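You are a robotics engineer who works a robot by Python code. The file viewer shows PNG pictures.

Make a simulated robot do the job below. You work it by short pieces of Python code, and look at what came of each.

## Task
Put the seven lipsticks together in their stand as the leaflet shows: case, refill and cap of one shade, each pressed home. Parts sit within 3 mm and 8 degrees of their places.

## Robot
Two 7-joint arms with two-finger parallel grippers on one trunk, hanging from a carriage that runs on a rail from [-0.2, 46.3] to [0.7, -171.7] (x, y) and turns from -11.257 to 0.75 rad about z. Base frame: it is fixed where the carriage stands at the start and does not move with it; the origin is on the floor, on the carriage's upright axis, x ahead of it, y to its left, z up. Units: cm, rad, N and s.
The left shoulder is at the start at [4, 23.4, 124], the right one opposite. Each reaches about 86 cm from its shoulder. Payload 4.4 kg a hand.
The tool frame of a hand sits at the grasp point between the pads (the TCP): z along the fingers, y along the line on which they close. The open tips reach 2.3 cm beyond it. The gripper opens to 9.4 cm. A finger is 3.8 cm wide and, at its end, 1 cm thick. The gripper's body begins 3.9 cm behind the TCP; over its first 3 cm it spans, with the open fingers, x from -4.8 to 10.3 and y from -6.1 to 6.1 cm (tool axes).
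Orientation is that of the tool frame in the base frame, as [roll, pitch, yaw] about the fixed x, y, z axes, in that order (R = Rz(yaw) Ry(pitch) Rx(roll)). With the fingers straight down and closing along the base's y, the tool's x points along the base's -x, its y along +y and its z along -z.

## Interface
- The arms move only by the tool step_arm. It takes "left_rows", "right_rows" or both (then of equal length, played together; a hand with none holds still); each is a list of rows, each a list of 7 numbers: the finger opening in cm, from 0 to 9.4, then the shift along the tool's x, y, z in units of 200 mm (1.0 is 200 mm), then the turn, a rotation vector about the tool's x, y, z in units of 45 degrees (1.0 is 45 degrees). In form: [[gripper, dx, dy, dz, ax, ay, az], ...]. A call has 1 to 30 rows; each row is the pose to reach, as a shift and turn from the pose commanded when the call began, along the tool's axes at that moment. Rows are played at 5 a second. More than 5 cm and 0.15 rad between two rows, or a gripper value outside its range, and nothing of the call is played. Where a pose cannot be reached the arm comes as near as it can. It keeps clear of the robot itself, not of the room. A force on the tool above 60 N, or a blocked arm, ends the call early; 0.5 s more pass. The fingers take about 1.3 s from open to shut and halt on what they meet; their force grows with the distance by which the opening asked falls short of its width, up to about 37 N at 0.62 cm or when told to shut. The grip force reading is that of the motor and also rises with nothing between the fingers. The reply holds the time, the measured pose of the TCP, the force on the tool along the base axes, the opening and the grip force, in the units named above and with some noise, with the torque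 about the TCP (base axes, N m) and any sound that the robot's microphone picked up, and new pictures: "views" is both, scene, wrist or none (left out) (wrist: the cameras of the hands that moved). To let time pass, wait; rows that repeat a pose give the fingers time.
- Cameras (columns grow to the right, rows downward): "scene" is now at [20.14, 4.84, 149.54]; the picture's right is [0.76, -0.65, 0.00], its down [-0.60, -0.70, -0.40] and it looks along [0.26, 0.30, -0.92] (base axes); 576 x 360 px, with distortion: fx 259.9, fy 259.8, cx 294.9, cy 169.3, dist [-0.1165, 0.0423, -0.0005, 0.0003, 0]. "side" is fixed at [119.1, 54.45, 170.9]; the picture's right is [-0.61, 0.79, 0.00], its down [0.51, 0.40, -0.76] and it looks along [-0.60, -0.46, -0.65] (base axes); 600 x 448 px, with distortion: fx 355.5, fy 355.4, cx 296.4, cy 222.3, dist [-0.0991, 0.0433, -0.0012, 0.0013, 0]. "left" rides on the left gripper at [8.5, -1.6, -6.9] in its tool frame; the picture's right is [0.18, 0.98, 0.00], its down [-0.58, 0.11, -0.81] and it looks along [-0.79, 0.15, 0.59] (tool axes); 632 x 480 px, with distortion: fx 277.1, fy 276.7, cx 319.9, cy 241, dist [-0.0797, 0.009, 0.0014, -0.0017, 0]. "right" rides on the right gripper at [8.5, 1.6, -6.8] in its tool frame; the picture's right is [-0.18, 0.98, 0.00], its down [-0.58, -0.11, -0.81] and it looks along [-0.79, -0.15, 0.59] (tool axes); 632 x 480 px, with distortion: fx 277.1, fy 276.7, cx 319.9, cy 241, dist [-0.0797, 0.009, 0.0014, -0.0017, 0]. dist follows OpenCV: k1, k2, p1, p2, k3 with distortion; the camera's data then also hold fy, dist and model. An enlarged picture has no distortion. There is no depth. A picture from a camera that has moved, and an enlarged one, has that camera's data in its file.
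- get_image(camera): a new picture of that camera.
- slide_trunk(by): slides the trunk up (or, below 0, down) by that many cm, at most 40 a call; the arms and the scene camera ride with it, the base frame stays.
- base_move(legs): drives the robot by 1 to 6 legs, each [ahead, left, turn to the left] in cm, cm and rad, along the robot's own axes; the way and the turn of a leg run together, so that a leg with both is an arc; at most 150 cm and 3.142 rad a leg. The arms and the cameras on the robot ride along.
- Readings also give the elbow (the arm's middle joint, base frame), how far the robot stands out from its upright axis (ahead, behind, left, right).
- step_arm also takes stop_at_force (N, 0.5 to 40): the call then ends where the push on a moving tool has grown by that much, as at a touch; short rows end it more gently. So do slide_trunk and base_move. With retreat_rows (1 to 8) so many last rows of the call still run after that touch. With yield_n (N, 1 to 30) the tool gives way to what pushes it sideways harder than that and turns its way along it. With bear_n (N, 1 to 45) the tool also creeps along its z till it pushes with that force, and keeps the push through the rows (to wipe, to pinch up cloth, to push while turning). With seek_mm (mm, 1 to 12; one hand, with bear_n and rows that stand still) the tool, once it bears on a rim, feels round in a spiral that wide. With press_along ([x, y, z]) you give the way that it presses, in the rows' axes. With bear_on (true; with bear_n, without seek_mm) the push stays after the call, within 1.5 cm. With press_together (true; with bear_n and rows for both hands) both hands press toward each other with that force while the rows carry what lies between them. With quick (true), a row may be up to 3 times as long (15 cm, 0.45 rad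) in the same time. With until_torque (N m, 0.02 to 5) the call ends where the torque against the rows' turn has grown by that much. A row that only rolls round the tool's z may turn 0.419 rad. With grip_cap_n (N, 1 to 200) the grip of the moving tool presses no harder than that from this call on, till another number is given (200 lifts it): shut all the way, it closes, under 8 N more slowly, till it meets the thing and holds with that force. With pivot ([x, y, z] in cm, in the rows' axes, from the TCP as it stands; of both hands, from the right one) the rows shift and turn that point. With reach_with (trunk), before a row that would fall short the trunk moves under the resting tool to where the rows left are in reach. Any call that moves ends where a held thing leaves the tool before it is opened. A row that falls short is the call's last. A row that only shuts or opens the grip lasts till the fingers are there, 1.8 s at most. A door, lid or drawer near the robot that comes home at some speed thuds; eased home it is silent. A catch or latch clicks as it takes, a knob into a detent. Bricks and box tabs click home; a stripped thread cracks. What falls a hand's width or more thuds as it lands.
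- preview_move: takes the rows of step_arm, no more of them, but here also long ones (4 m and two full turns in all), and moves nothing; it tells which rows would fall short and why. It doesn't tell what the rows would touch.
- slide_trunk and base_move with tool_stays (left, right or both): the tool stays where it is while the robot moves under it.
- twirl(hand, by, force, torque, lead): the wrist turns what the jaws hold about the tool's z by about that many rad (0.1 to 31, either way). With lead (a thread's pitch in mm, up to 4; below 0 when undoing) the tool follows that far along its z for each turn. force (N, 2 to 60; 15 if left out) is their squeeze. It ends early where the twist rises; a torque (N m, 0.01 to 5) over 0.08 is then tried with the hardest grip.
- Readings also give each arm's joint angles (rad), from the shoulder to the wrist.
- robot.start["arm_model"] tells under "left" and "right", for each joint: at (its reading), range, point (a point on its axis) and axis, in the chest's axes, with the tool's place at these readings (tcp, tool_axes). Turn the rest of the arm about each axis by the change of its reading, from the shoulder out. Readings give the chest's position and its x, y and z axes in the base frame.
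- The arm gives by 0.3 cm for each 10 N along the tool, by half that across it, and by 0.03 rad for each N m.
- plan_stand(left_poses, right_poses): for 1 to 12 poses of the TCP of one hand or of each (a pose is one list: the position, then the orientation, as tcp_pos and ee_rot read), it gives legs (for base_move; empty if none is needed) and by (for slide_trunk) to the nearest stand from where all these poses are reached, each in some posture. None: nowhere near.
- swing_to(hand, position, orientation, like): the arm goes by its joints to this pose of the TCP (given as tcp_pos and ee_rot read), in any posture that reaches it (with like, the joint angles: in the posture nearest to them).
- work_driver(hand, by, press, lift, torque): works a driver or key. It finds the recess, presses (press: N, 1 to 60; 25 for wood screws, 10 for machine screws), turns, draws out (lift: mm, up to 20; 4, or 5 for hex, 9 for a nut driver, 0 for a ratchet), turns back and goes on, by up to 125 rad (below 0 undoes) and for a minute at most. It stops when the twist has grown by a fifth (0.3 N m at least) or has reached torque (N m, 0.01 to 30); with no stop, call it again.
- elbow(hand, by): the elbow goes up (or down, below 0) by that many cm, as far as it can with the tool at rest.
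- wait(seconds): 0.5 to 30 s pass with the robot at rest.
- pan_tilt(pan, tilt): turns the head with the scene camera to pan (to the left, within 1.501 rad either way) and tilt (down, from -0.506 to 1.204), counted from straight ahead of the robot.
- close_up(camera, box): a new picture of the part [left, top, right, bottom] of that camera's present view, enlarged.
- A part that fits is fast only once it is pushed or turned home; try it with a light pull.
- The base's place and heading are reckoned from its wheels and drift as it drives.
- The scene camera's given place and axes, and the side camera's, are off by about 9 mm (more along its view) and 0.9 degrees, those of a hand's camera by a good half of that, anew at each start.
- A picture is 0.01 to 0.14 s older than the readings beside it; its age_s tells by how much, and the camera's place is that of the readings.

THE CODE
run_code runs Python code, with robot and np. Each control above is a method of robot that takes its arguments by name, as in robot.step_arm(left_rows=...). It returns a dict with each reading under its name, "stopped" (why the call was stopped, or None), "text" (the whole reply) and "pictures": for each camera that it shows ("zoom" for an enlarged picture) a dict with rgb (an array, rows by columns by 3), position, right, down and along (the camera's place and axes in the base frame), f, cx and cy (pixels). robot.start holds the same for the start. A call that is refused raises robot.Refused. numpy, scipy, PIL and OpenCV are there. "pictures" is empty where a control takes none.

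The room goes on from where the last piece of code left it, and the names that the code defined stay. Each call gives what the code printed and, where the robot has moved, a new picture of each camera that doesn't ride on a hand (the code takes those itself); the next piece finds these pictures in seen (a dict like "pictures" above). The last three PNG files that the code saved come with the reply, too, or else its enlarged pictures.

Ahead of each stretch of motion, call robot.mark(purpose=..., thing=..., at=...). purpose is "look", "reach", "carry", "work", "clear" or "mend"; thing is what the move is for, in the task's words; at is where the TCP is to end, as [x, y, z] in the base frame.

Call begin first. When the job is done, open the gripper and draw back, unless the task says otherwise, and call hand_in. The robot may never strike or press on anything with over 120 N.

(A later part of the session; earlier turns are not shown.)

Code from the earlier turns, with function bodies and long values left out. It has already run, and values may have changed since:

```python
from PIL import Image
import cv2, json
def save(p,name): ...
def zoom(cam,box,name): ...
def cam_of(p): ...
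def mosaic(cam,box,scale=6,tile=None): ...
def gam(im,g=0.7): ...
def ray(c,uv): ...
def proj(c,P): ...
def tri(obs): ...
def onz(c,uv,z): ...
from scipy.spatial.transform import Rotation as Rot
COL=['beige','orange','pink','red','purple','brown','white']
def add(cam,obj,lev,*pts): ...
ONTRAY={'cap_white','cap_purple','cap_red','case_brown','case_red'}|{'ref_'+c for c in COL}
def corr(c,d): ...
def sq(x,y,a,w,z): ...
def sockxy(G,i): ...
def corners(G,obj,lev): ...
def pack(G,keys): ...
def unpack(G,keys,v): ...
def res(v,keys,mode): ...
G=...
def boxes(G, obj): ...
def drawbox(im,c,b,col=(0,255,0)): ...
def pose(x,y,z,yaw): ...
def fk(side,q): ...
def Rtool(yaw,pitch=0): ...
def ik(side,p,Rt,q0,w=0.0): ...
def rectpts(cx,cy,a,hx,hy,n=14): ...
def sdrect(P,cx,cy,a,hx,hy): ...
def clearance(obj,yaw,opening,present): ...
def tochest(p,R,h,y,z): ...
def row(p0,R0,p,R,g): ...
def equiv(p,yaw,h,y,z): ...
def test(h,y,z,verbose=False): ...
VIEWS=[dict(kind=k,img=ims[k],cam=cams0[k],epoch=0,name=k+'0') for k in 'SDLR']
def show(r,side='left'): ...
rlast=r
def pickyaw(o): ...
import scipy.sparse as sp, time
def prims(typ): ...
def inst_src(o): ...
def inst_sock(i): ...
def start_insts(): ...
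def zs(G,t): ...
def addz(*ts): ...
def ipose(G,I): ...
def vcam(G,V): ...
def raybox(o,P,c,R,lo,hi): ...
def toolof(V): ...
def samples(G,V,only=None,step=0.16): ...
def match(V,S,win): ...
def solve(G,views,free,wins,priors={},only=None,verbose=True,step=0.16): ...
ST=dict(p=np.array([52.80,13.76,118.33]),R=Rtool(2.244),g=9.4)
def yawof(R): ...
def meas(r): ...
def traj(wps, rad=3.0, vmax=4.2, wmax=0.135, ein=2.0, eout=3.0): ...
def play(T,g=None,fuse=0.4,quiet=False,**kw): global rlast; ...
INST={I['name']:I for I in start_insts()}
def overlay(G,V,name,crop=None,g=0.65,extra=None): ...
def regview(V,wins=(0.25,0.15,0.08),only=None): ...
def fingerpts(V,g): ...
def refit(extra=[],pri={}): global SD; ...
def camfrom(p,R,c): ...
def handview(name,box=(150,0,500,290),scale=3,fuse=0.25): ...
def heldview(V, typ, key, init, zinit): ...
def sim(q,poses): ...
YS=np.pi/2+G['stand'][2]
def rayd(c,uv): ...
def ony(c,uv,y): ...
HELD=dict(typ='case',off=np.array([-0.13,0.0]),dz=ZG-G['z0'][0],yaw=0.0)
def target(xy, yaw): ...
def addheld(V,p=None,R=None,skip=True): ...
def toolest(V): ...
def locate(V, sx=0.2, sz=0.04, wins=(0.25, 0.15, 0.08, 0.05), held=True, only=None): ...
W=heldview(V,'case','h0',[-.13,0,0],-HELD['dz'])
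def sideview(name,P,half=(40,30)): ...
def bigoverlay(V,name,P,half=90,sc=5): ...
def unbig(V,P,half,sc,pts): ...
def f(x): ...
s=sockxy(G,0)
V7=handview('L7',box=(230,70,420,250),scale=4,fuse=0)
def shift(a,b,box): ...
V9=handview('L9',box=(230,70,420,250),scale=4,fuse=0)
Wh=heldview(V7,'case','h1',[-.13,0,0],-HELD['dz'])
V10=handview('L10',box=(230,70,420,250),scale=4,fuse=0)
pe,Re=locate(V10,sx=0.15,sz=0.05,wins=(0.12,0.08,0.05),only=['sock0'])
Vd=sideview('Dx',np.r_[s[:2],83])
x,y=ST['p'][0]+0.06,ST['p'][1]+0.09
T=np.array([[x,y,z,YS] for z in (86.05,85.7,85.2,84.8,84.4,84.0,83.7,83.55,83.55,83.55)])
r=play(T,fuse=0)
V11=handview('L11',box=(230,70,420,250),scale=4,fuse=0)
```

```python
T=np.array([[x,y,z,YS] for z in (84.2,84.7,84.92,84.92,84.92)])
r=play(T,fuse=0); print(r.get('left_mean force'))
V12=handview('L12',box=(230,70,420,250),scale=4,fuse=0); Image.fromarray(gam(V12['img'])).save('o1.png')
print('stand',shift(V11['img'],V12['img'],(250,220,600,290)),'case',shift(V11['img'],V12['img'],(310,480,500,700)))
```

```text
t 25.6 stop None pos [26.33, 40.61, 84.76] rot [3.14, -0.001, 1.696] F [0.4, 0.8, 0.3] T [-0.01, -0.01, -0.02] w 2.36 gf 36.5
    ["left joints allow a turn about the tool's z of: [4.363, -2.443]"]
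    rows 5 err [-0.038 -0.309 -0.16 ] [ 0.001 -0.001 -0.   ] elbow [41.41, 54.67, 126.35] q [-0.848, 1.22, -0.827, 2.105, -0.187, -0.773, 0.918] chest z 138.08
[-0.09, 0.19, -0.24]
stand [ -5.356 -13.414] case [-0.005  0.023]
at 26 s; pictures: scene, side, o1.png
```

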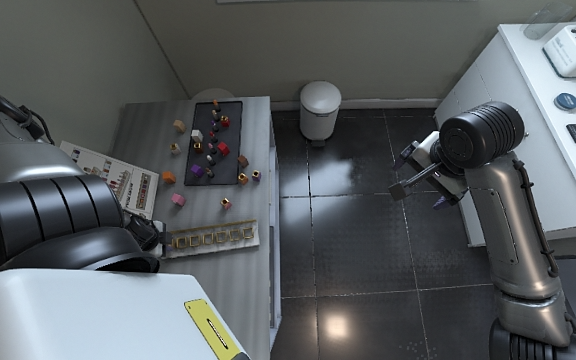

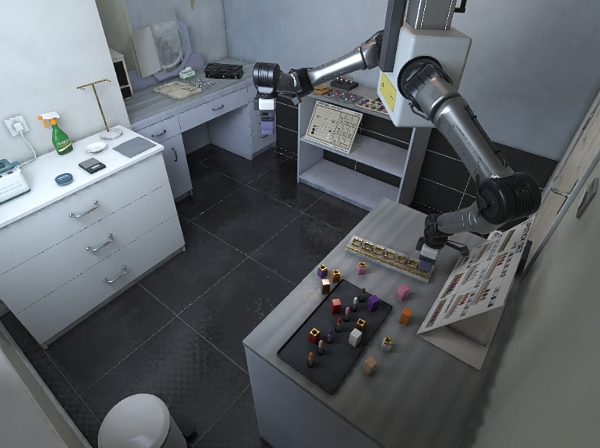

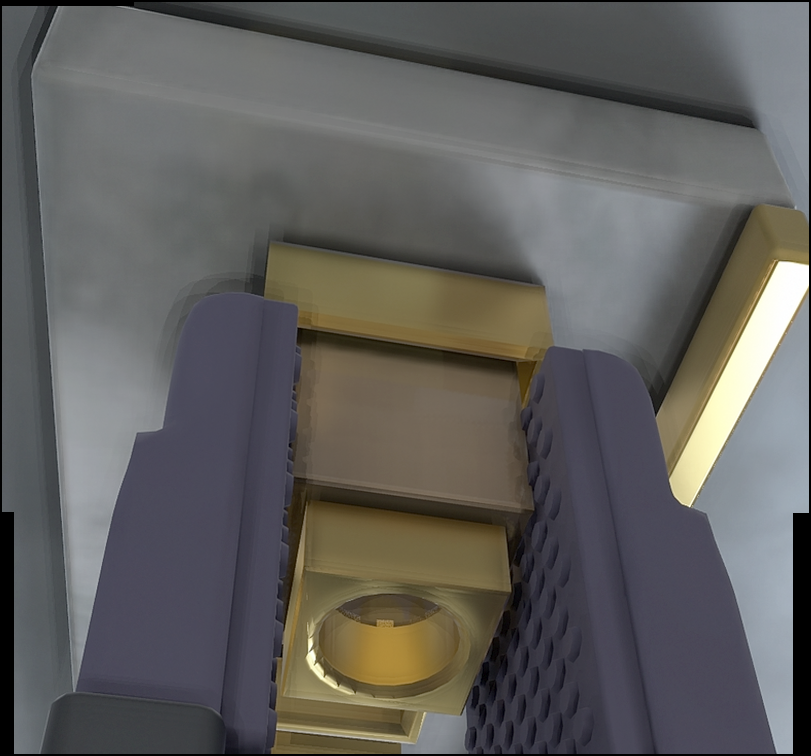

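```python
ST['p']=ST['p']+[-0.07,-0.15,-0.11]; ST['R']=Rtool(YS)
x,y=ST['p'][:2]; zc=84.68
r=play(np.array([[x,y,zc-0.06,YS]]),fuse=0,quiet=True); print(r['left_force'])
def seat_case(i):
    k='seat%d'%i; G[k]=sockxy(G,i).copy(); INST['case_'+COL[i]]=dict(name='case_'+COL[i],typ='case',key=k,k=0,z={'z0':1,'hm':1},nobottom=True)
def release(thing,g,zup):
    x,y,z=ST['p']; yw=yawof(ST['R'])
    robot.mark(purpose='clear',thing=thing,at=[float(x),float(y),float(zup)])
    T=np.r_[[[x,y,z,yw]],traj([[x,y,zup,yw]],vmax=2.5,ein=1.5,eout=1)]
    return play(T,g=g,fuse=0,quiet=True)
release('beige case',3.4,88.0); seat_case(0)
o='case_orange'; yw=pickyaw(o); gx=G[o][:2]+0.35*np.array([np.cos(yw),np.sin(yw)])
robot.mark(purpose='reach',thing='orange case',at=[*map(float,gx),82.85])
T=traj([[*(ST['p'][:2]*0.8+0.2*gx),89.5,YS*0.8+0.2*yw],[*gx,89.5,yw],[*gx,86.3,yw]],rad=[3,3])
r=play(T,g=3.4)
V=handview('L13',box=(170,30,470,290),scale=3); print(V['dcam'])
pe,Re=locate(V,sx=0.2,sz=0.08,held=False); print(pe,ST['p']); overlay(G,V,'o1.png')
```

```text
[0.4, -0.1, 3.2]
t 30.5 stop None pos [47.66, 18.16, 86.52] rot [3.139, 0.0, 2.429] F [0.1, 1.0, -0.5] T [-0.02, -0.02, -0.01] w 3.43 gf 0.1
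    ["left joints allow a turn about the tool's z of: [4.189, -3.491]"]
    rows 11 err [ 0.122 -0.206  0.22 ] [ 0.002 -0.002 -0.002] elbow [45.48, 46.19, 119.16] q [-0.183, 1.093, -0.6, 1.939, 0.752, -1.121, 0.862] chest z 138.11
[-0.175  0.041 -0.033 -0.003 -0.     0.002]
  locate L13 [ 0.033  0.021  0.13   0.001 -0.001 -0.003] sd [0.008 0.008 0.014] n 438 inl 0.97
[47.659 18.284 86.527] [47.626 18.263 86.396]
at 30 s; pictures: scene, side, o1.png
```

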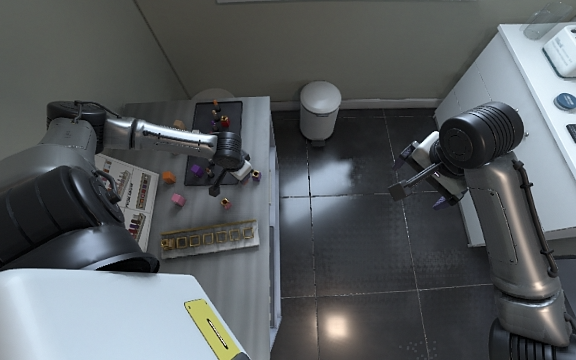

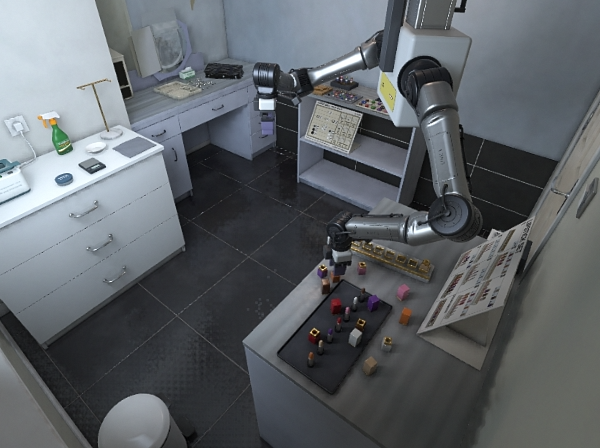

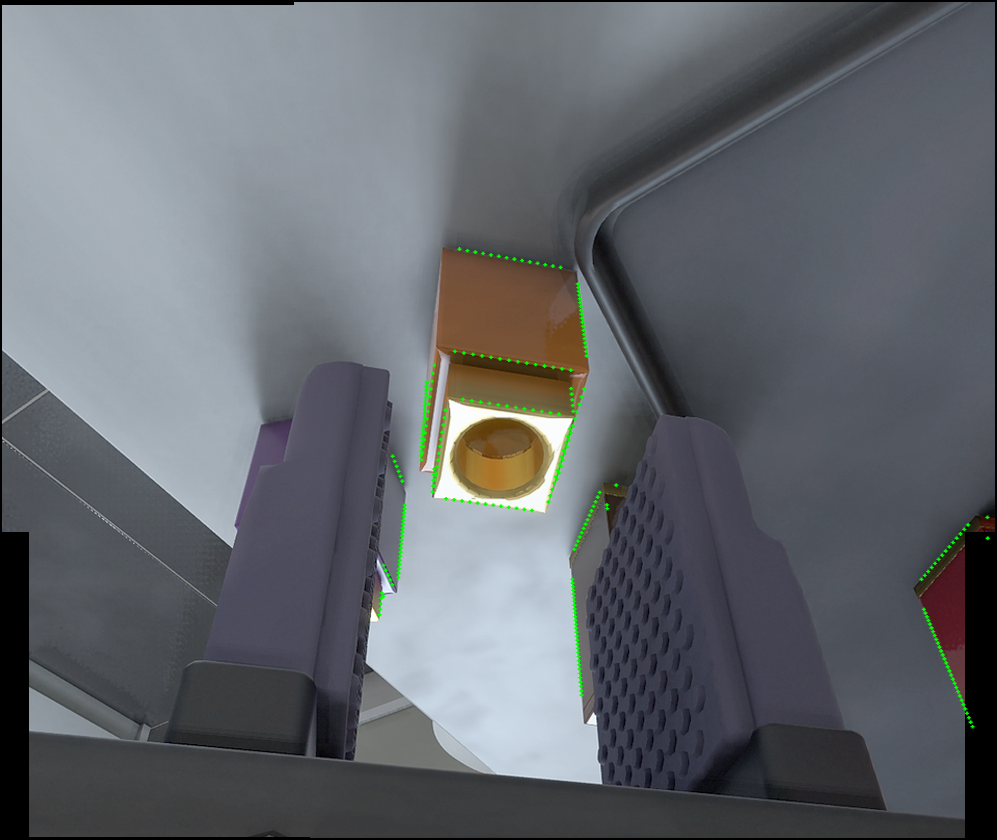

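```python
VB={v['name']:v for v in VIEWS}
print(tri([(vcam(G,VB['S0']),(790,713)),(vcam(G,VB['D0']),(452,331)),(vcam(G,VB['L0']),(499,624)),(vcam(G,VB['S2']),(568,554)),(vcam(G,V),(586,232))]))
print(tri([(vcam(G,VB['S0']),(541,466)),(vcam(G,VB['D0']),(752,496)),(vcam(G,VB['L0']),(1112,712)),(vcam(G,VB['S2']),(240,561))]))
print(tri([(vcam(G,VB['S0']),(1250,329)),(vcam(G,VB['D0']),(56,783))]))
cc=vcam(G,V); im=gam(V['img']).copy()
for z,col in((79.3,(255,0,0)),(79.8,(0,255,0)),(80.3,(0,0,255))):
    for q in [(790,713),(830,683),(870,652),(750,680),(700,630)]:
        u=proj(cc,onz(vcam(G,VB['S0']),q,z))[0]; cv2.circle(im,(int(u[0]),int(u[1])),3,col,-1)
Image.fromarray(im).save('o1.png')
```

```text
(array([46.733, 20.388, 79.715]), [0.21, 0.12, 0.02, 0.26, 0.07])
(array([46.603, 38.709, 79.741]), [0.15, 0.09, 0.19, 0.03])
(array([80.994, 20.575, 79.856]), [0.0, 0.0])
at 30 s; pictures: o1.png
```

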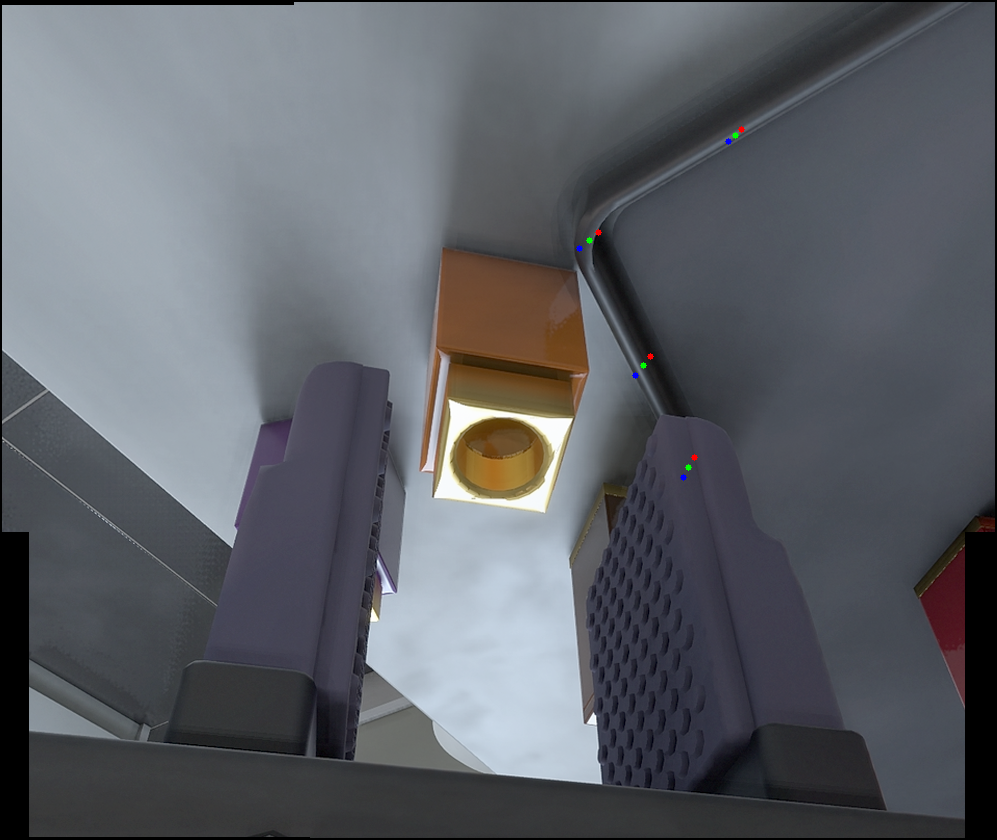

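```python
VIEWS.append(V); G['vL13']=G['vL13']
ST['p']=pe.copy(); ST['R']=Re
NV=[20]
def nv(): NV[0]+=1; return 'L%d'%NV[0]
GRIP={'case':(3.4,1.7,3.9),'cap':(3.5,1.7,None),'ref':(2.4,0.7,None)}
def zbase(o): return G['z0'][0]+(G['tray'][0] if o in ONTRAY else 0)
def measure_held(o,init,V=None,zs_=0.03):
    typ=o.split('_')[0]; V=V or handview(nv(),box=(230,70,420,270),scale=4)
    W=heldview(V,typ,'hh',init if typ!='ref' else init[:2],-HELD['dz'])
    solve(G,[W],['hh','hhz'],[0.2,0.12,0.07,0.04],priors={'hhz':(np.array([-HELD['dz']]),np.array([zs_])),'hh':(np.array([init[0],0.03,0.])[:len(G['hh'])],np.array([.3,.05,.01])[:len(G['hh'])])},step=0.1)
    HELD.update(off=G['hh'][:2].copy(),dz=-G['hhz'][0]); print('  held',G['hh'],G['hhz']); return W
def grab(o,gx,dz,gopen,gshut,pre=None,**kw):
    global HELD
    yw=pickyaw(o); zg=zbase(o)+dz
    T=traj([[*gx,min(zg+2.0,ST['p'][2]-0.5),yw],[*gx,zg,yw]],vmax=2.0,ein=1.5,eout=2) if pre is None else pre
    T=np.r_[T,T[-1:]]
    r=play(T,g=[gopen]*(len(T)-1)+[gshut],fuse=0.25,**kw)
    del INST[o]; d=Rot.from_euler('z',-yw).as_matrix()[:2,:2]@(G[o][:2]-ST['p'][:2])
    HELD=dict(typ=o.split('_')[0],off=np.array([d[0],0.03]),dz=ST['p'][2]-zbase(o),yaw=0.)
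    print('  expected',HELD)
    return measure_held(o,[d[0],0.03,0.])
def carry(o,xy,zbottom,zfly,zend,lift=4.5):
    t=target(xy,YS); robot.mark(purpose='carry',thing=' '.join(o.split('_')[::-1]).replace('ref','refill'),at=[*map(float,t),float(zend+HELD['dz'])])
    zf=zfly+HELD['dz']
    T=traj([[*ST['p'][:2],zf,yawof(ST['R'])],[*t,zf,YS],[*t,zbottom+HELD['dz'],YS]],rad=[lift,3.0])
    return play(T)
W=grab('case_orange',gx,3.9,3.4,1.7); overlay(G,W,'o1.png')
assert 2.2<rlast['left_width']<2.5
carry('case_orange',sockxy(G,1),G['z0'][0]+G['hs'][0]+0.6,86.6,G['z0'][0]+G['hm'][0])
time.sleep(0.4)
V=handview(nv(),box=(200,0,440,270),scale=4); print(V['dcam'])
pe,Re=locate(V,sx=0.15,sz=0.05,wins=(0.25,0.15,0.08,0.05),only=['sock0','sock1']); print(pe,ST['p'],G['H'+V['name']],sockxy(G,1)); overlay(G,V,'o2.png')
Vd=sideview('Dx',np.r_[sockxy(G,1)[:2],83]); addheld(Vd,pe,Re,skip=False); bigoverlay(Vd,'o3.png',np.r_[sockxy(G,1)[:2],82.5],half=60,sc=7)
```

```text
t 33.2 stop None pos [47.6, 18.43, 82.61] rot [-3.134, -0.001, 2.436] F [0.2, -0.1, -0.5] T [-0.01, -0.03, 0.0] w 2.36 gf 36.7
    ["left joints allow a turn about the tool's z of: [4.189, -3.491]"]
    rows 5 err [ 0.062  0.064 -0.189] [-0.005  0.006  0.005] elbow [44.26, 45.72, 116.61] q [-0.171, 1.018, -0.628, 1.815, 0.73, -1.059, 0.806] chest z 138.1
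  expected {'typ': 'case', 'off': array([-0.349,  0.03 ]), 'dz': np.float64(3.8527775655227856), 'yaw': 0.0}
[('L21h', 125, 1.34)]
  held [-0.455 -0.031 -0.003] [-3.791]
t 36.0 stop None pos [26.44, 36.95, 86.2] rot [-3.139, -0.001, 1.699] F [-0.7, -1.1, -0.3] T [0.0, 0.0, 0.0] w 2.36 gf 36.7
    ["left joints allow a turn about the tool's z of: [4.189, -2.618]"]
    rows 12 err [-0.298  0.016 -0.054] [0.001 0.003 0.003] elbow [41.78, 54.06, 125.84] q [-0.766, 1.218, -0.846, 2.192, -0.091, -0.873, 0.852] chest z 138.11
[ 0.001 -0.215  0.075  0.003  0.     0.001]
  locate L22 [-0.163  0.041 -0.004  0.     0.     0.   ] sd [0.009 0.008 0.026] n 123 inl 0.9
[26.403 36.975 86.21 ] [26.565 36.934 86.214] [26.484 36.529  1.698] [26.826 36.487  0.126]
at 36 s; pictures: scene, side, o1.png, o2.png, o3.png
```

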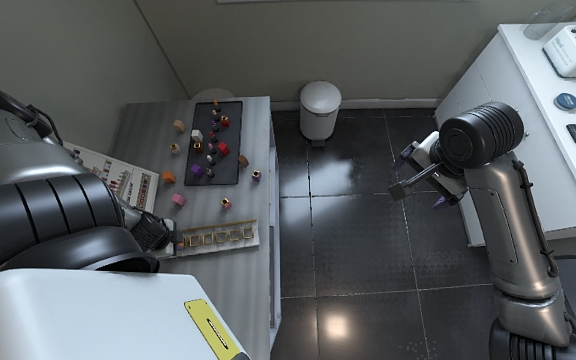

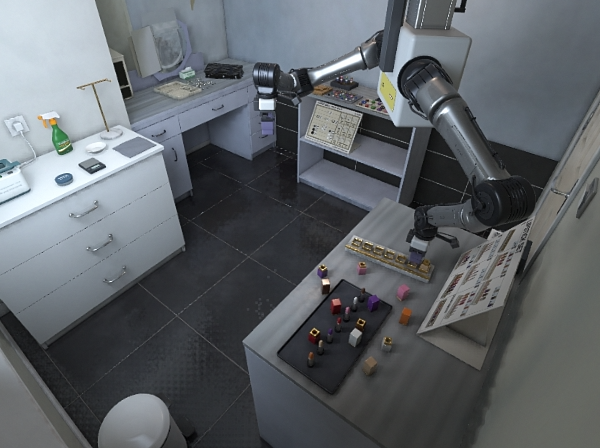

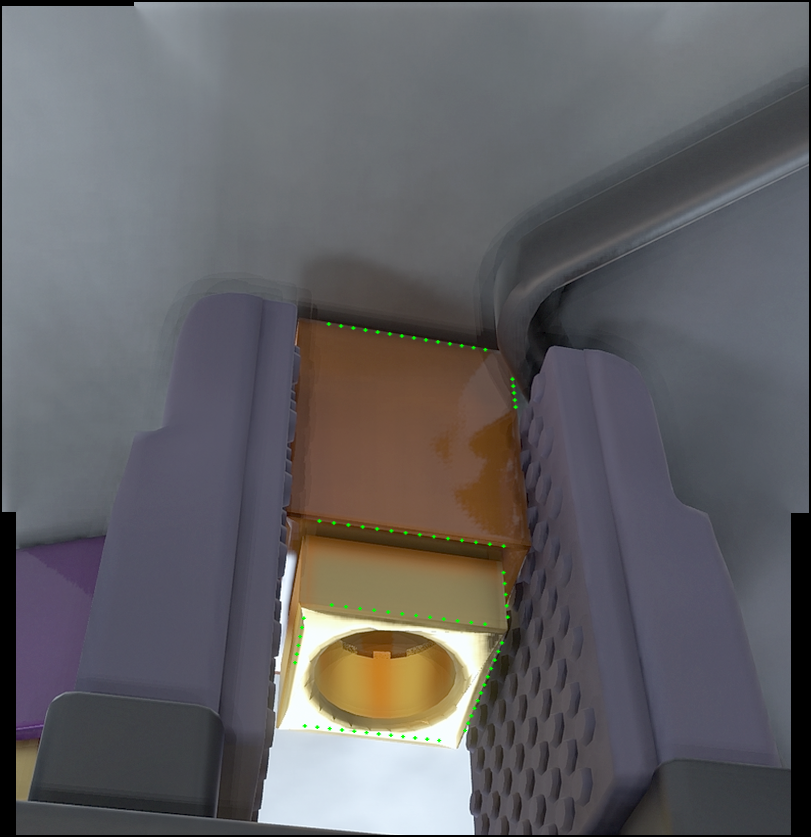

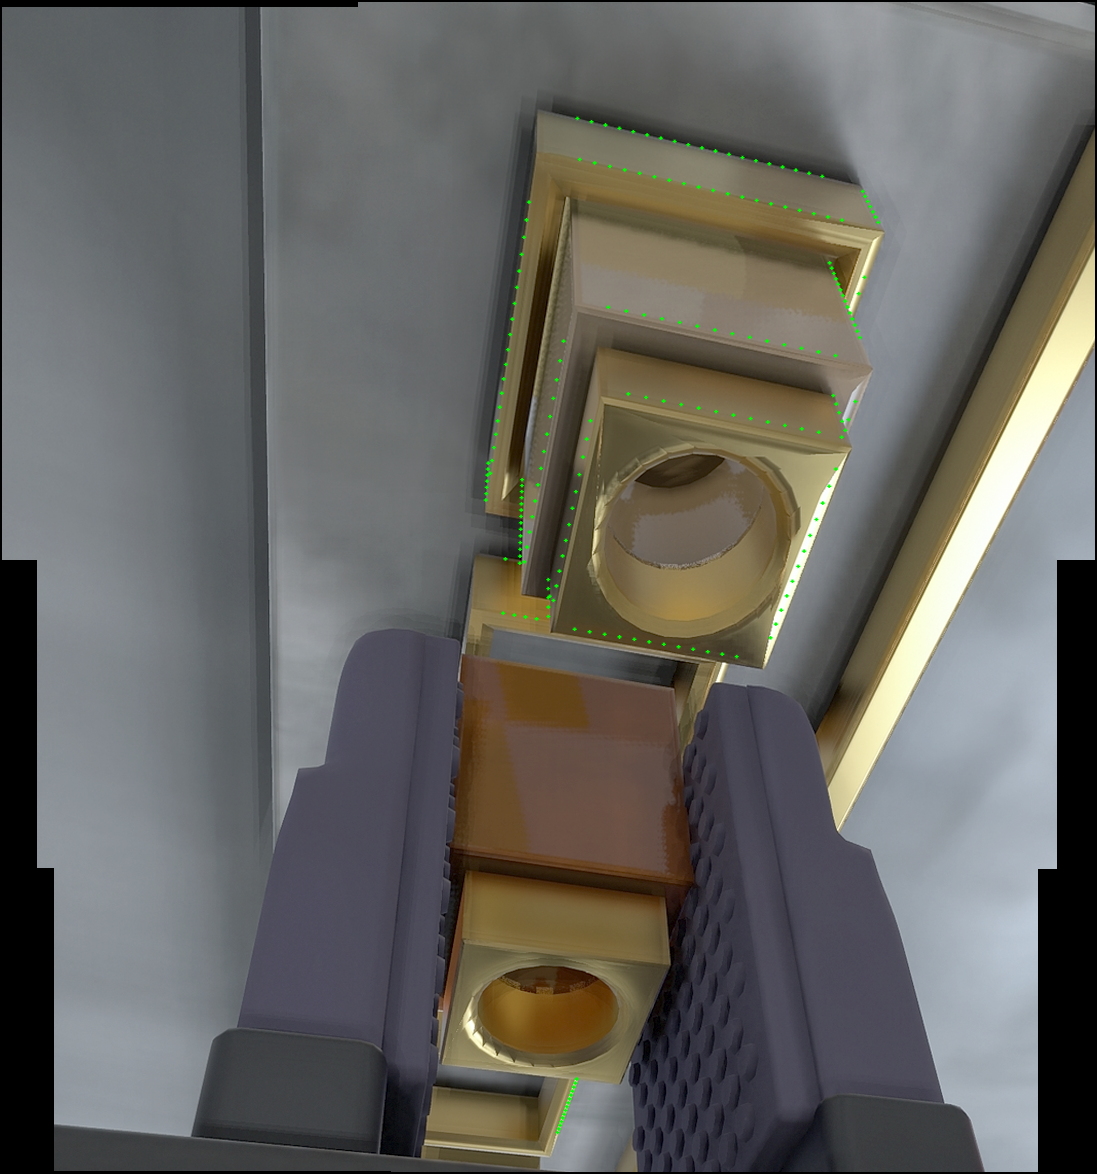

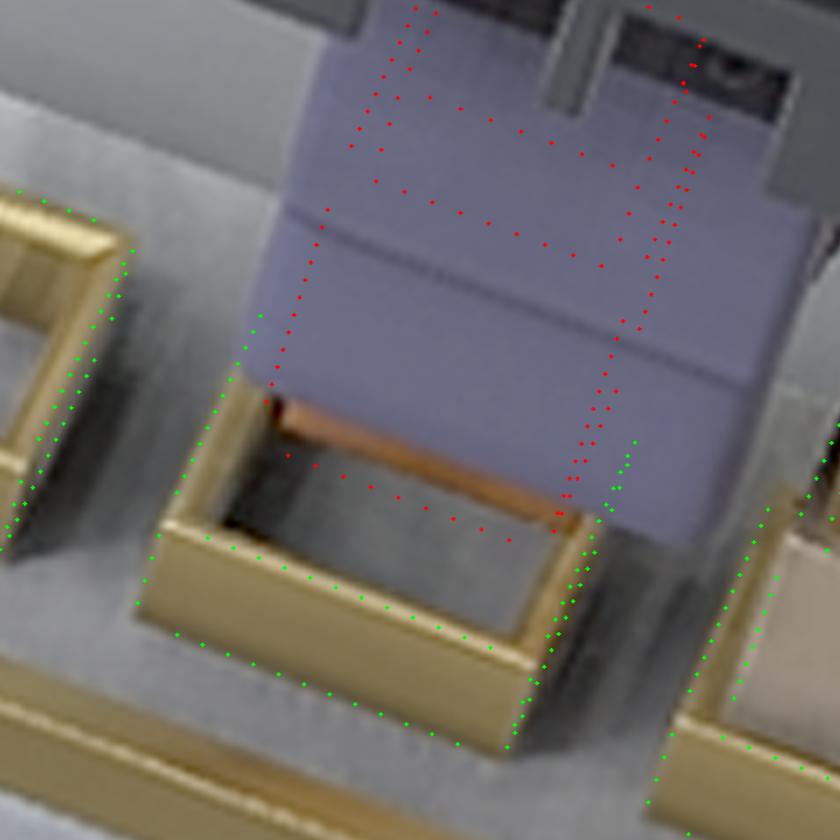

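```python
Va=V; Vb=handview(nv(),box=(200,0,440,270),scale=4,fuse=0)
print('since last picture',shift(Va['img'],Vb['img'],(500,80,900,330)), Va['rep']['pos'],Vb['rep']['pos'])
r=robot.wait(seconds=0.5); rlast=r; show(r)
Vc=handview(nv(),box=(200,0,440,270),scale=4,fuse=0)
print('after wait',shift(Va['img'],Vc['img'],(500,80,900,330)))
HELD['dz']=3.68
W=measure_held('case_orange',[-0.35,0.03,0.],V=Vc,zs_=0.1); overlay(G,W,'o1.png',crop=(350,600,800,1150))
```

```text
since last picture [0.002 0.004] [23.74 45.19 93.02] [23.74 45.19 93.02]
t 36.5 stop None pos [26.48, 36.94, 86.22] rot [-3.138, 0.001, 1.701] F [-0.1, 0.3, -0.1] T [0.0, 0.0, -0.01] w 2.36 gf 36.8
after wait [-4.376 -3.73 ]
[('L24h', 109, 0.91)]
  held [-0.321  0.027 -0.001] [-3.623]
at 37 s; pictures: scene, side, o1.png
```

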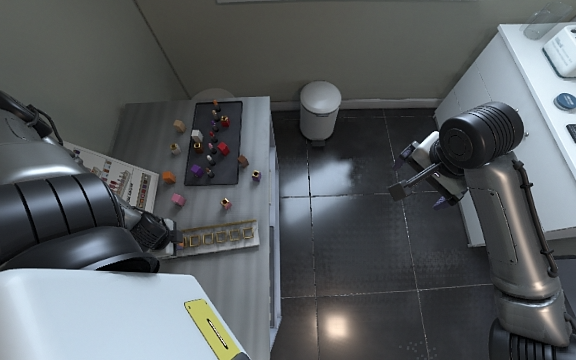

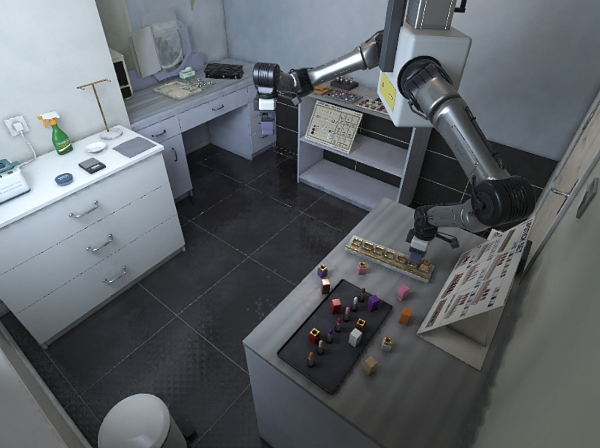

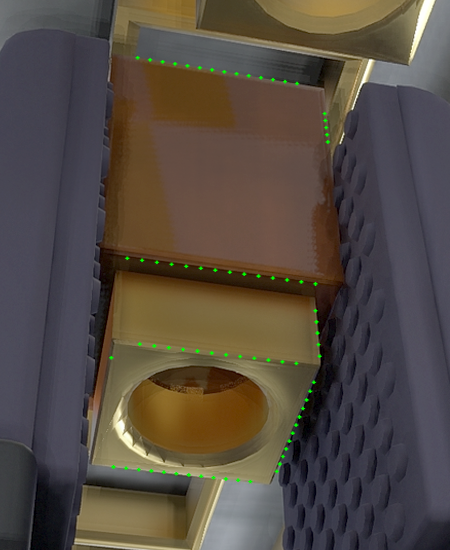

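```python
pe,Re=locate(Vc,sx=0.15,sz=0.05,wins=(0.25,0.15,0.08,0.05),only=['sock0','sock1']); print(pe,G['H'+Vc['name']],G['H'+Vc['name']+'z'])
ST['p']=pe.copy(); ST['R']=Rot.from_euler('xyz',[-3.139,0.0,1.6995]).as_matrix()
def put_case(i,F=5):
    t=target(sockxy(G,i),YS); zseat=G['z0'][0]+G['hm'][0]+HELD['dz']; z=ST['p'][2]; print('  correction',t-ST['p'][:2],'seat',zseat)
    zz=[z-0.1,z-0.4]+list(np.arange(z-0.85,zseat+0.3,-0.45))+[zseat+0.1,zseat-0.1,zseat-0.3]
    T=np.array([[*t,q,YS] for q in zz])
    r=play(T,stop_at_force=F,fuse=1e-6); zm=r['left_tcp_pos'][2]
    if r['stopped']: ST['p'][2]=(zm+zseat)/2 if abs(zm-zseat)<0.25 else zm
    print('  seat error',zm-zseat); return abs(zm-zseat)<0.25
ok=put_case(1)
Vs=handview(nv(),box=(230,70,420,270),scale=4,fuse=0); Image.fromarray(gam(Vs['img'])).save('o1.png')
```

```text
locate L24 [-0.116  0.032  0.013  0.     0.     0.   ] sd [0.009 0.008 0.027] n 123 inl 0.91
[26.449 36.966 86.227] [26.456 36.646  1.698] [82.604]
  correction [ 0.363 -0.158] seat 84.33424958159196
t 38.5 stop stopped in row 7 (left hand): the force on the tool changed by as much as was asked; the commanded pose now lies on the row's line, as far along as the tool got pos [26.79, 36.75, 84.35] rot [3.14, 0.002, 1.7] F [0.1, -0.3, 0.7] T [0.02, 0.01, 0.03] w 2.36 gf 36.1
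    ["left joints allow a turn about the tool's z of: [4.538, -4.014]", "stopped in row 7 (left hand): the force on the tool changed by as much as was asked; the commanded pose now lies on the row's line, as far along as the tool got"]
    rows 7 err [-0.022 -0.058  0.316] [-0.002 -0.002  0.004] elbow [40.97, 53.96, 124.41] q [-0.735, 1.18, -0.85, 2.133, -0.073, -0.852, 0.819] chest z 138.1
  seat error 0.015750418408032374
at 39 s; pictures: scene, side, o1.png
```

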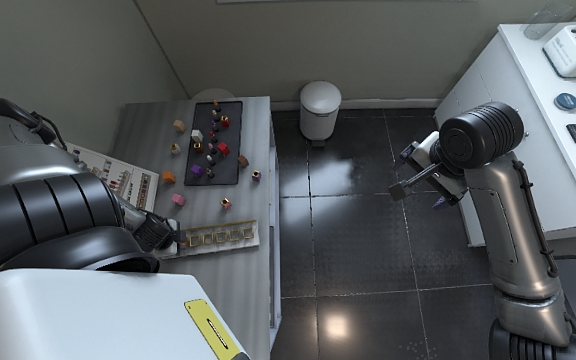

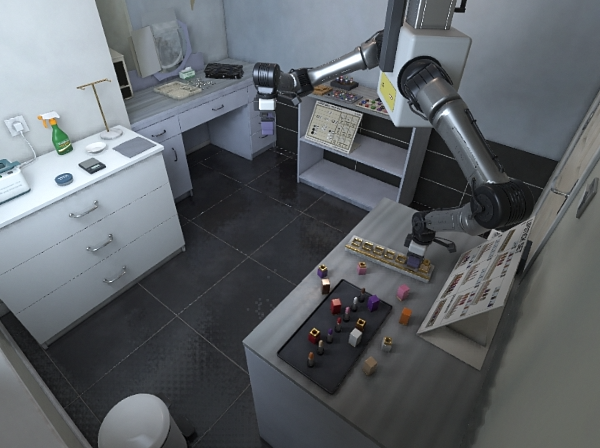

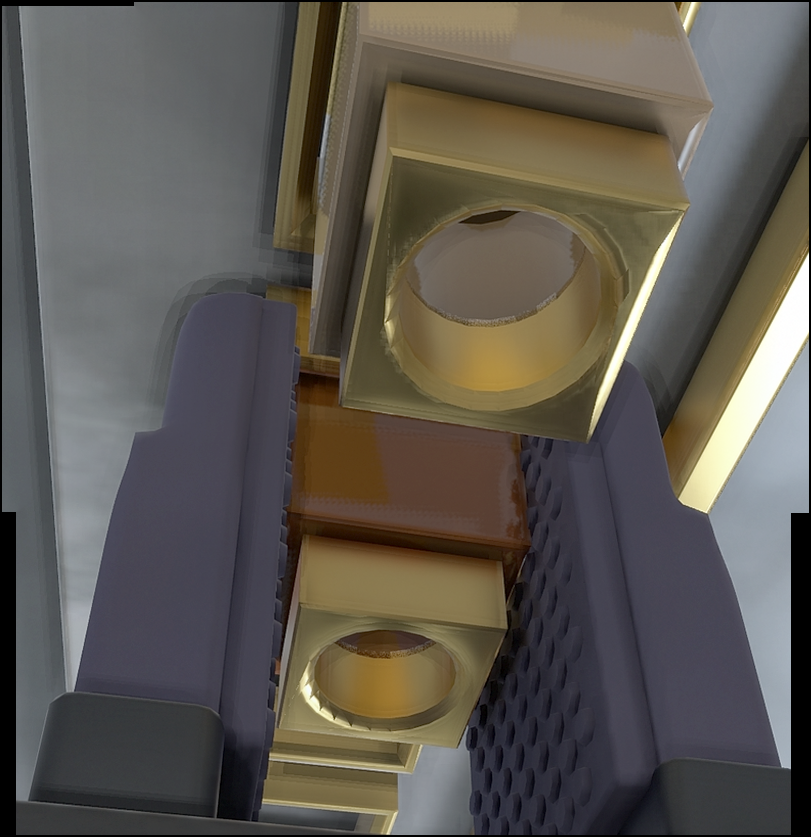

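```python
def traj(wps,rad=3.0,vmax=4.2,wmax=0.135,ein=2.0,eout=4.0,pw=1.4):
    W=[np.r_[ST['p'],yawof(ST['R'])]]+[np.array(w,float) for w in wps]; D=[W[0]]
    ln=lambda a,b:max(np.linalg.norm((a-b)[:3]),1e-6)
    for i in range(1,len(W)-1):
        rr=rad[i-1] if hasattr(rad,'__len__') else rad
        ra,rb=rr if hasattr(rr,'__len__') else (rr,rr)
        A=W[i]+(W[i-1]-W[i])*min(ra/ln(W[i],W[i-1]),0.5 if i>1 else 0.95); B=W[i]+(W[i+1]-W[i])*min(rb/ln(W[i],W[i+1]),0.5 if i<len(W)-2 else 0.95)
        D+=[(1-t)**2*A+2*t*(1-t)*W[i]+t*t*B for t in np.linspace(0,1,15)]
    D=np.array(D+[W[-1]]); d=np.diff(D,axis=0)
    s=np.r_[0,np.cumsum(np.maximum(np.linalg.norm(d[:,:3],axis=1)/vmax,np.abs(d[:,3])/wmax)+1e-9)]; L=s[-1]
    for n in range(2,30):
        k=np.arange(n)+.5; v=np.minimum(1,np.minimum(k/ein,((n-k)/eout)**pw))
        if v.sum()>=L: break
    else: raise ValueError('too long')
    u=np.cumsum(v)/v.sum()*L
    return np.array([np.interp(u,s,D[:,j]) for j in range(4)]).T
def nice(o): return ' '.join(o.split('_')[::-1]).replace('ref','refill')
def letgo(o,g):
    x,y,z=ST['p']; robot.mark(purpose='clear',thing=nice(o),at=[float(x),float(y),float(z)])
    r=play(np.array([[x,y,z,yawof(ST['R'])]]),g=g,fuse=0,quiet=True); print('  let go',r['left_width'],r['left_force'])
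def reach_path(o,gx,zend,zfly,rad=((2.8,5),(5,2.8))):
    yw=pickyaw(o)
    return traj([[*ST['p'][:2],zfly,yawof(ST['R'])],[*gx,zfly,yw],[*gx,zend,yw]],rad=list(rad),ein=2.5,eout=5)
def measure_held(o,init,V=None,zs_=0.1):
    typ=o.split('_')[0]; V=V or handview(nv(),box=(230,70,420,270),scale=4,fuse=0.1)
    W=heldview(V,typ,'hh',init if typ!='ref' else init[:2],-HELD['dz']); n=len(G['hh'])
    sd=solve(G,[W],['hh','hhz'],[0.25,0.18,0.12,0.07,0.04],priors={'hhz':(np.array([-HELD['dz']]),np.array([zs_])),'hh':(np.array([init[0],0.03,0.])[:n],np.array([.2,.02,.005])[:n])},step=0.1)
    HELD.update(off=G['hh'][:2].copy(),dz=-G['hhz'][0]); print('  held',G['hh'],G['hhz']); return W
def carry(o,xy,zbottom,zfly,zend,lift=4.0):
    t=target(xy,YS); robot.mark(purpose='carry',thing=nice(o),at=[*map(float,t),float(zend+HELD['dz'])])
    zf=zfly+HELD['dz']
    T=traj([[*ST['p'][:2],zf,yawof(ST['R'])],[*t,zf,YS],[*t,zbottom+HELD['dz'],YS]],rad=[(lift,5),(4,2.0)],eout=5)
    return play(np.r_[T,T[-1:]],fuse=0.2)
def hover_case(o,i):
    V=handview(nv(),box=(200,0,440,270),scale=4,fuse=0.1)
    W=measure_held(o,[*HELD['off'],0.],V=V)
    pe,Re=locate(V,sx=0.15,sz=0.05,wins=(0.25,0.15,0.08,0.05),only=['sock%d'%(i-1),'sock%d'%i]); print('  tool',pe,'ST',ST['p'],'part',G['H'+V['name']],G['H'+V['name']+'z'],'socket',sockxy(G,i))
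    addheld(V,pe,Re,skip=False); overlay(G,V,'o1.png')
    Vd=sideview('Dx',np.r_[sockxy(G,i)[:2],83]); addheld(Vd,pe,Re,skip=False); bigoverlay(Vd,'o2.png',np.r_[sockxy(G,i)[:2],82.5],half=60,sc=6)
    return V,pe,Re
def fetch_case(o,i,gx=None,lift=4.0):
    gx=G[o][:2].copy() if gx is None else gx; zg=zbase(o)+3.9
    robot.mark(purpose='reach',thing=nice(o),at=[*map(float,gx),float(zg)])
    W=grab(o,gx,3.9,3.6,1.7,pre=reach_path(o,gx,zg,90.5))
    assert 2.2<rlast['left_width']<2.5
    carry(o,sockxy(G,i),G['z0'][0]+G['hs'][0]+0.6,86.6,G['z0'][0]+G['hm'][0],lift)
    return hover_case(o,i)
letgo('case_orange',3.6); seat_case(1)
V,pe,Re=fetch_case('case_pink',2)
```

```text
let go 3.57 [0.4, 0.5, 0.0]
t 42.6 stop None pos [39.41, 23.33, 82.96] rot [3.141, -0.003, 2.338] F [0.1, 0.2, 0.1] T [-0.02, 0.0, -0.02] w 2.36 gf 25.6
    ["left joints allow a turn about the tool's z of: [4.887, -3.491]"]
    rows 13 err [ 0.14  -0.033  0.161] [ 0.003  0.002 -0.002] elbow [42.35, 49.4, 118.71] q [-0.386, 1.063, -0.651, 2.0, 0.513, -1.012, 0.934] chest z 138.1
  expected {'typ': 'case', 'off': array([0.03, 0.03]), 'dz': np.float64(3.9402775655227913), 'yaw': 0.0}
[('L26h', 129, 0.29)]
  held [-0.01   0.009 -0.   ] [-3.955]
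t 45.1 stop None pos [27.36, 32.24, 86.32] rot [3.141, 0.0, 1.7] F [0.4, 0.3, 0.4] T [0.01, -0.01, 0.02] w 2.34 gf 36.4
    ["left joints allow a turn about the tool's z of: [4.189, -4.014]"]
    rows 12 err [ 0.    -0.084 -0.099] [ 0.    -0.001  0.004] elbow [41.5, 53.13, 123.29] q [-0.653, 1.166, -0.834, 2.231, 0.047, -0.979, 0.731] chest z 138.1
[('L27h', 109, 1.33)]
  held [0.027 0.029 0.   ] [-3.895]
  locate L27 [ 0.076 -0.044 -0.092 -0.     0.     0.   ] sd [0.008 0.007 0.018] n 157 inl 0.98
  tool [27.445 32.259 86.296] ST [27.369 32.303 86.388] part [27.414 32.282  1.698] [82.402] socket [27.353 32.313  0.126]
at 45 s; pictures: scene, side, o1.png, o2.png
```

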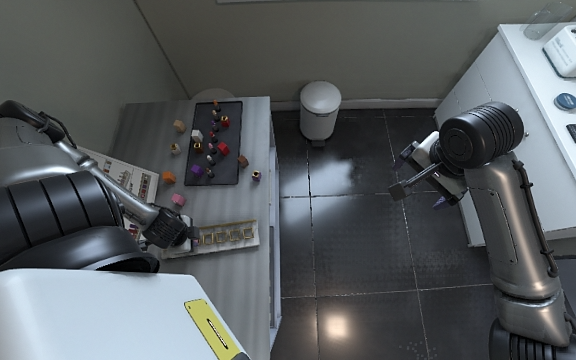

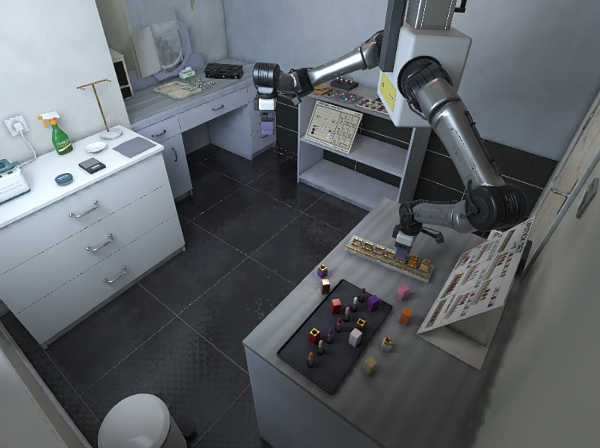

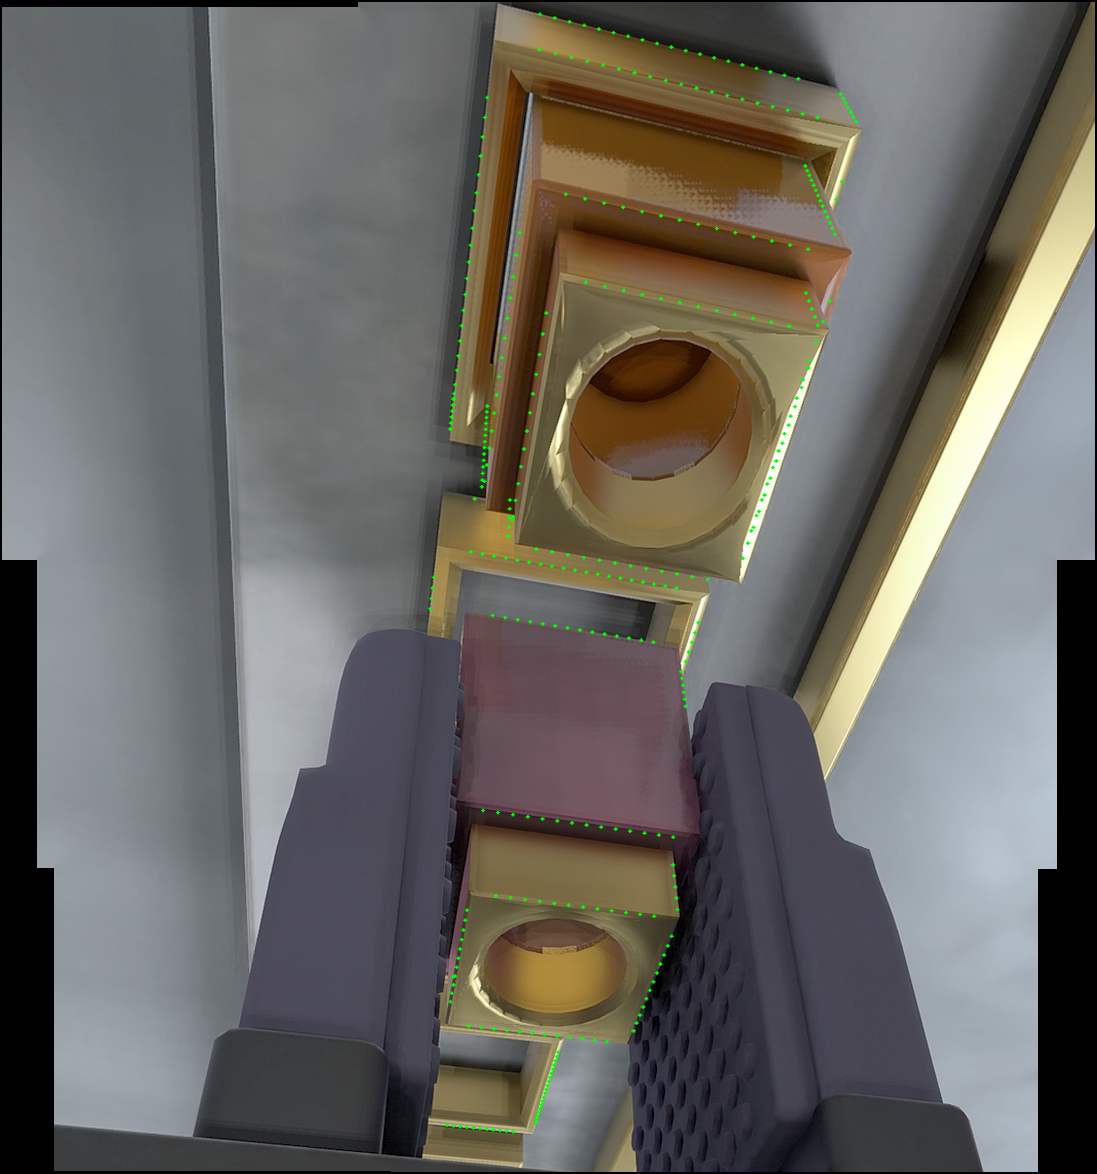

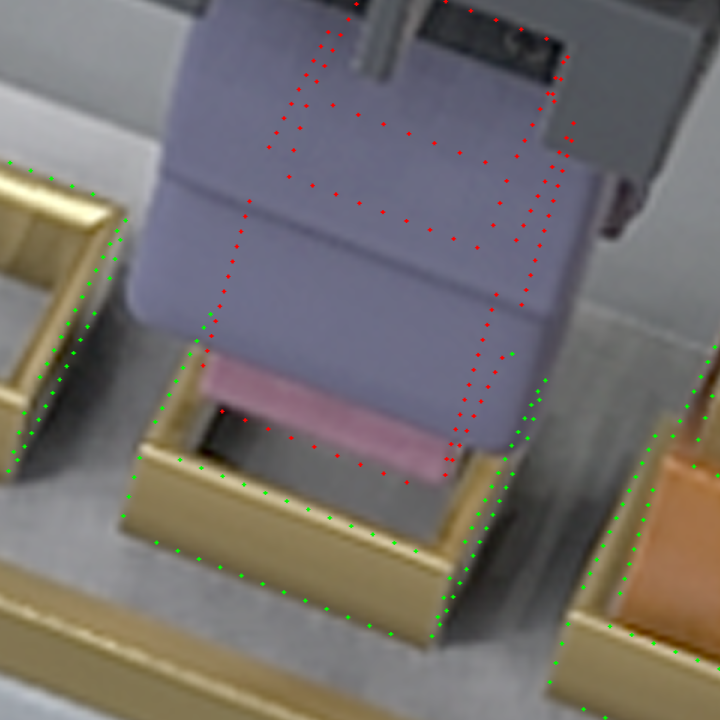

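```python
def adopt(pe,Re,k=0.5):
    ST['p']=pe.copy(); pm,Rm=meas(rlast); ST['R']=Rot.from_rotvec(0.3*Rot.from_matrix(Rm@ST['R'].T).as_rotvec()).as_matrix()@ST['R']
def fetch_case(o,i,gopen,xoff=0,lift=4.0):
    yw=pickyaw(o); gx=G[o][:2]+xoff*np.array([np.cos(yw),np.sin(yw)]); zg=zbase(o)+3.9
    robot.mark(purpose='reach',thing=nice(o),at=[*map(float,gx),float(zg)])
    W=grab(o,gx,3.9,gopen,1.7,pre=reach_path(o,gx,zg,91))
    overlay(G,W,'o3.png')
    assert 2.2<rlast['left_width']<2.5
    carry(o,sockxy(G,i),G['z0'][0]+G['hs'][0]+0.6,86.8,G['z0'][0]+G['hm'][0],lift)
    return hover_case(o,i)
adopt(pe,Re)
assert put_case(2,F=8)
letgo('case_pink',4.4); seat_case(2)
V,pe,Re=fetch_case('case_red',3,4.4,xoff=-0.2,lift=1.8)
```

```text
correction [-0.06   0.031] seat 84.60586027654716
t 46.5 stop stopped in row 4 (left hand): the force on the tool changed by as much as was asked; the commanded pose now lies on the row's line, as far along as the tool got pos [27.24, 32.3, 85.65] rot [3.141, 0.0, 1.7] F [0.5, 0.0, 0.3] T [-0.02, -0.04, 0.01] w 2.34 gf 36.4
    ["left joints allow a turn about the tool's z of: [4.189, -4.014]", "stopped in row 4 (left hand): the force on the tool changed by as much as was asked; the commanded pose now lies on the row's line, as far along as the tool got"]
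    rows 7 err [-0.145  0.01   1.344] [ 0.    -0.001  0.004] elbow [41.22, 53.07, 122.84] q [-0.649, 1.148, -0.838, 2.206, 0.044, -0.97, 0.723] chest z 138.1
  seat error 1.0441397234528438
Traceback (most recent call last):
  File "code45", line 13, in <module>
    assert put_case(2,F=8)
           ~~~~~~~~^^^^^^^
AssertionError
at 46 s; pictures: scene, side
```

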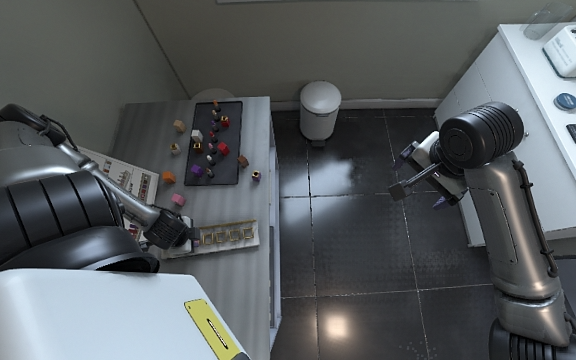

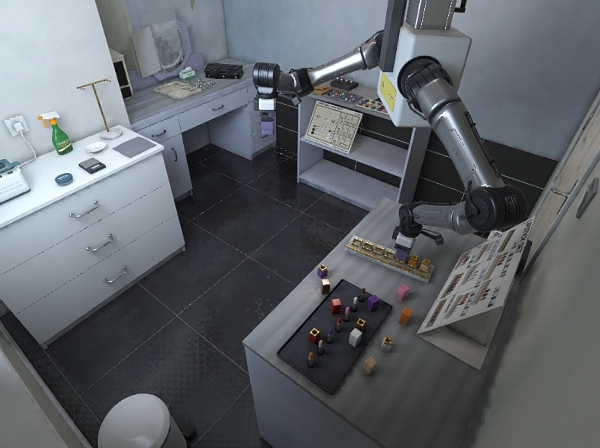

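```python
Vp=V
V,pe,Re=hover_case('case_pink',2); print(V['dcam'], Rot.from_matrix(ST['R']).as_euler('xyz'))
```

```text
[('L28h', 106, 1.28)]
  held [0.03 0.03 0.  ] [-3.892]
  locate L28 [-0.056  0.032 -0.04  -0.     0.    -0.   ] sd [0.008 0.007 0.024] n 125 inl 0.98
  tool [27.333 32.323 85.595] ST [27.39  32.291 85.635] part [27.301 32.349  1.696] [81.703] socket [27.353 32.313  0.126]
[ 0.006  0.051  0.148 -0.003  0.    -0.002] [ 3.141 -0.     1.697]
at 46 s; pictures: o1.png, o2.png
```

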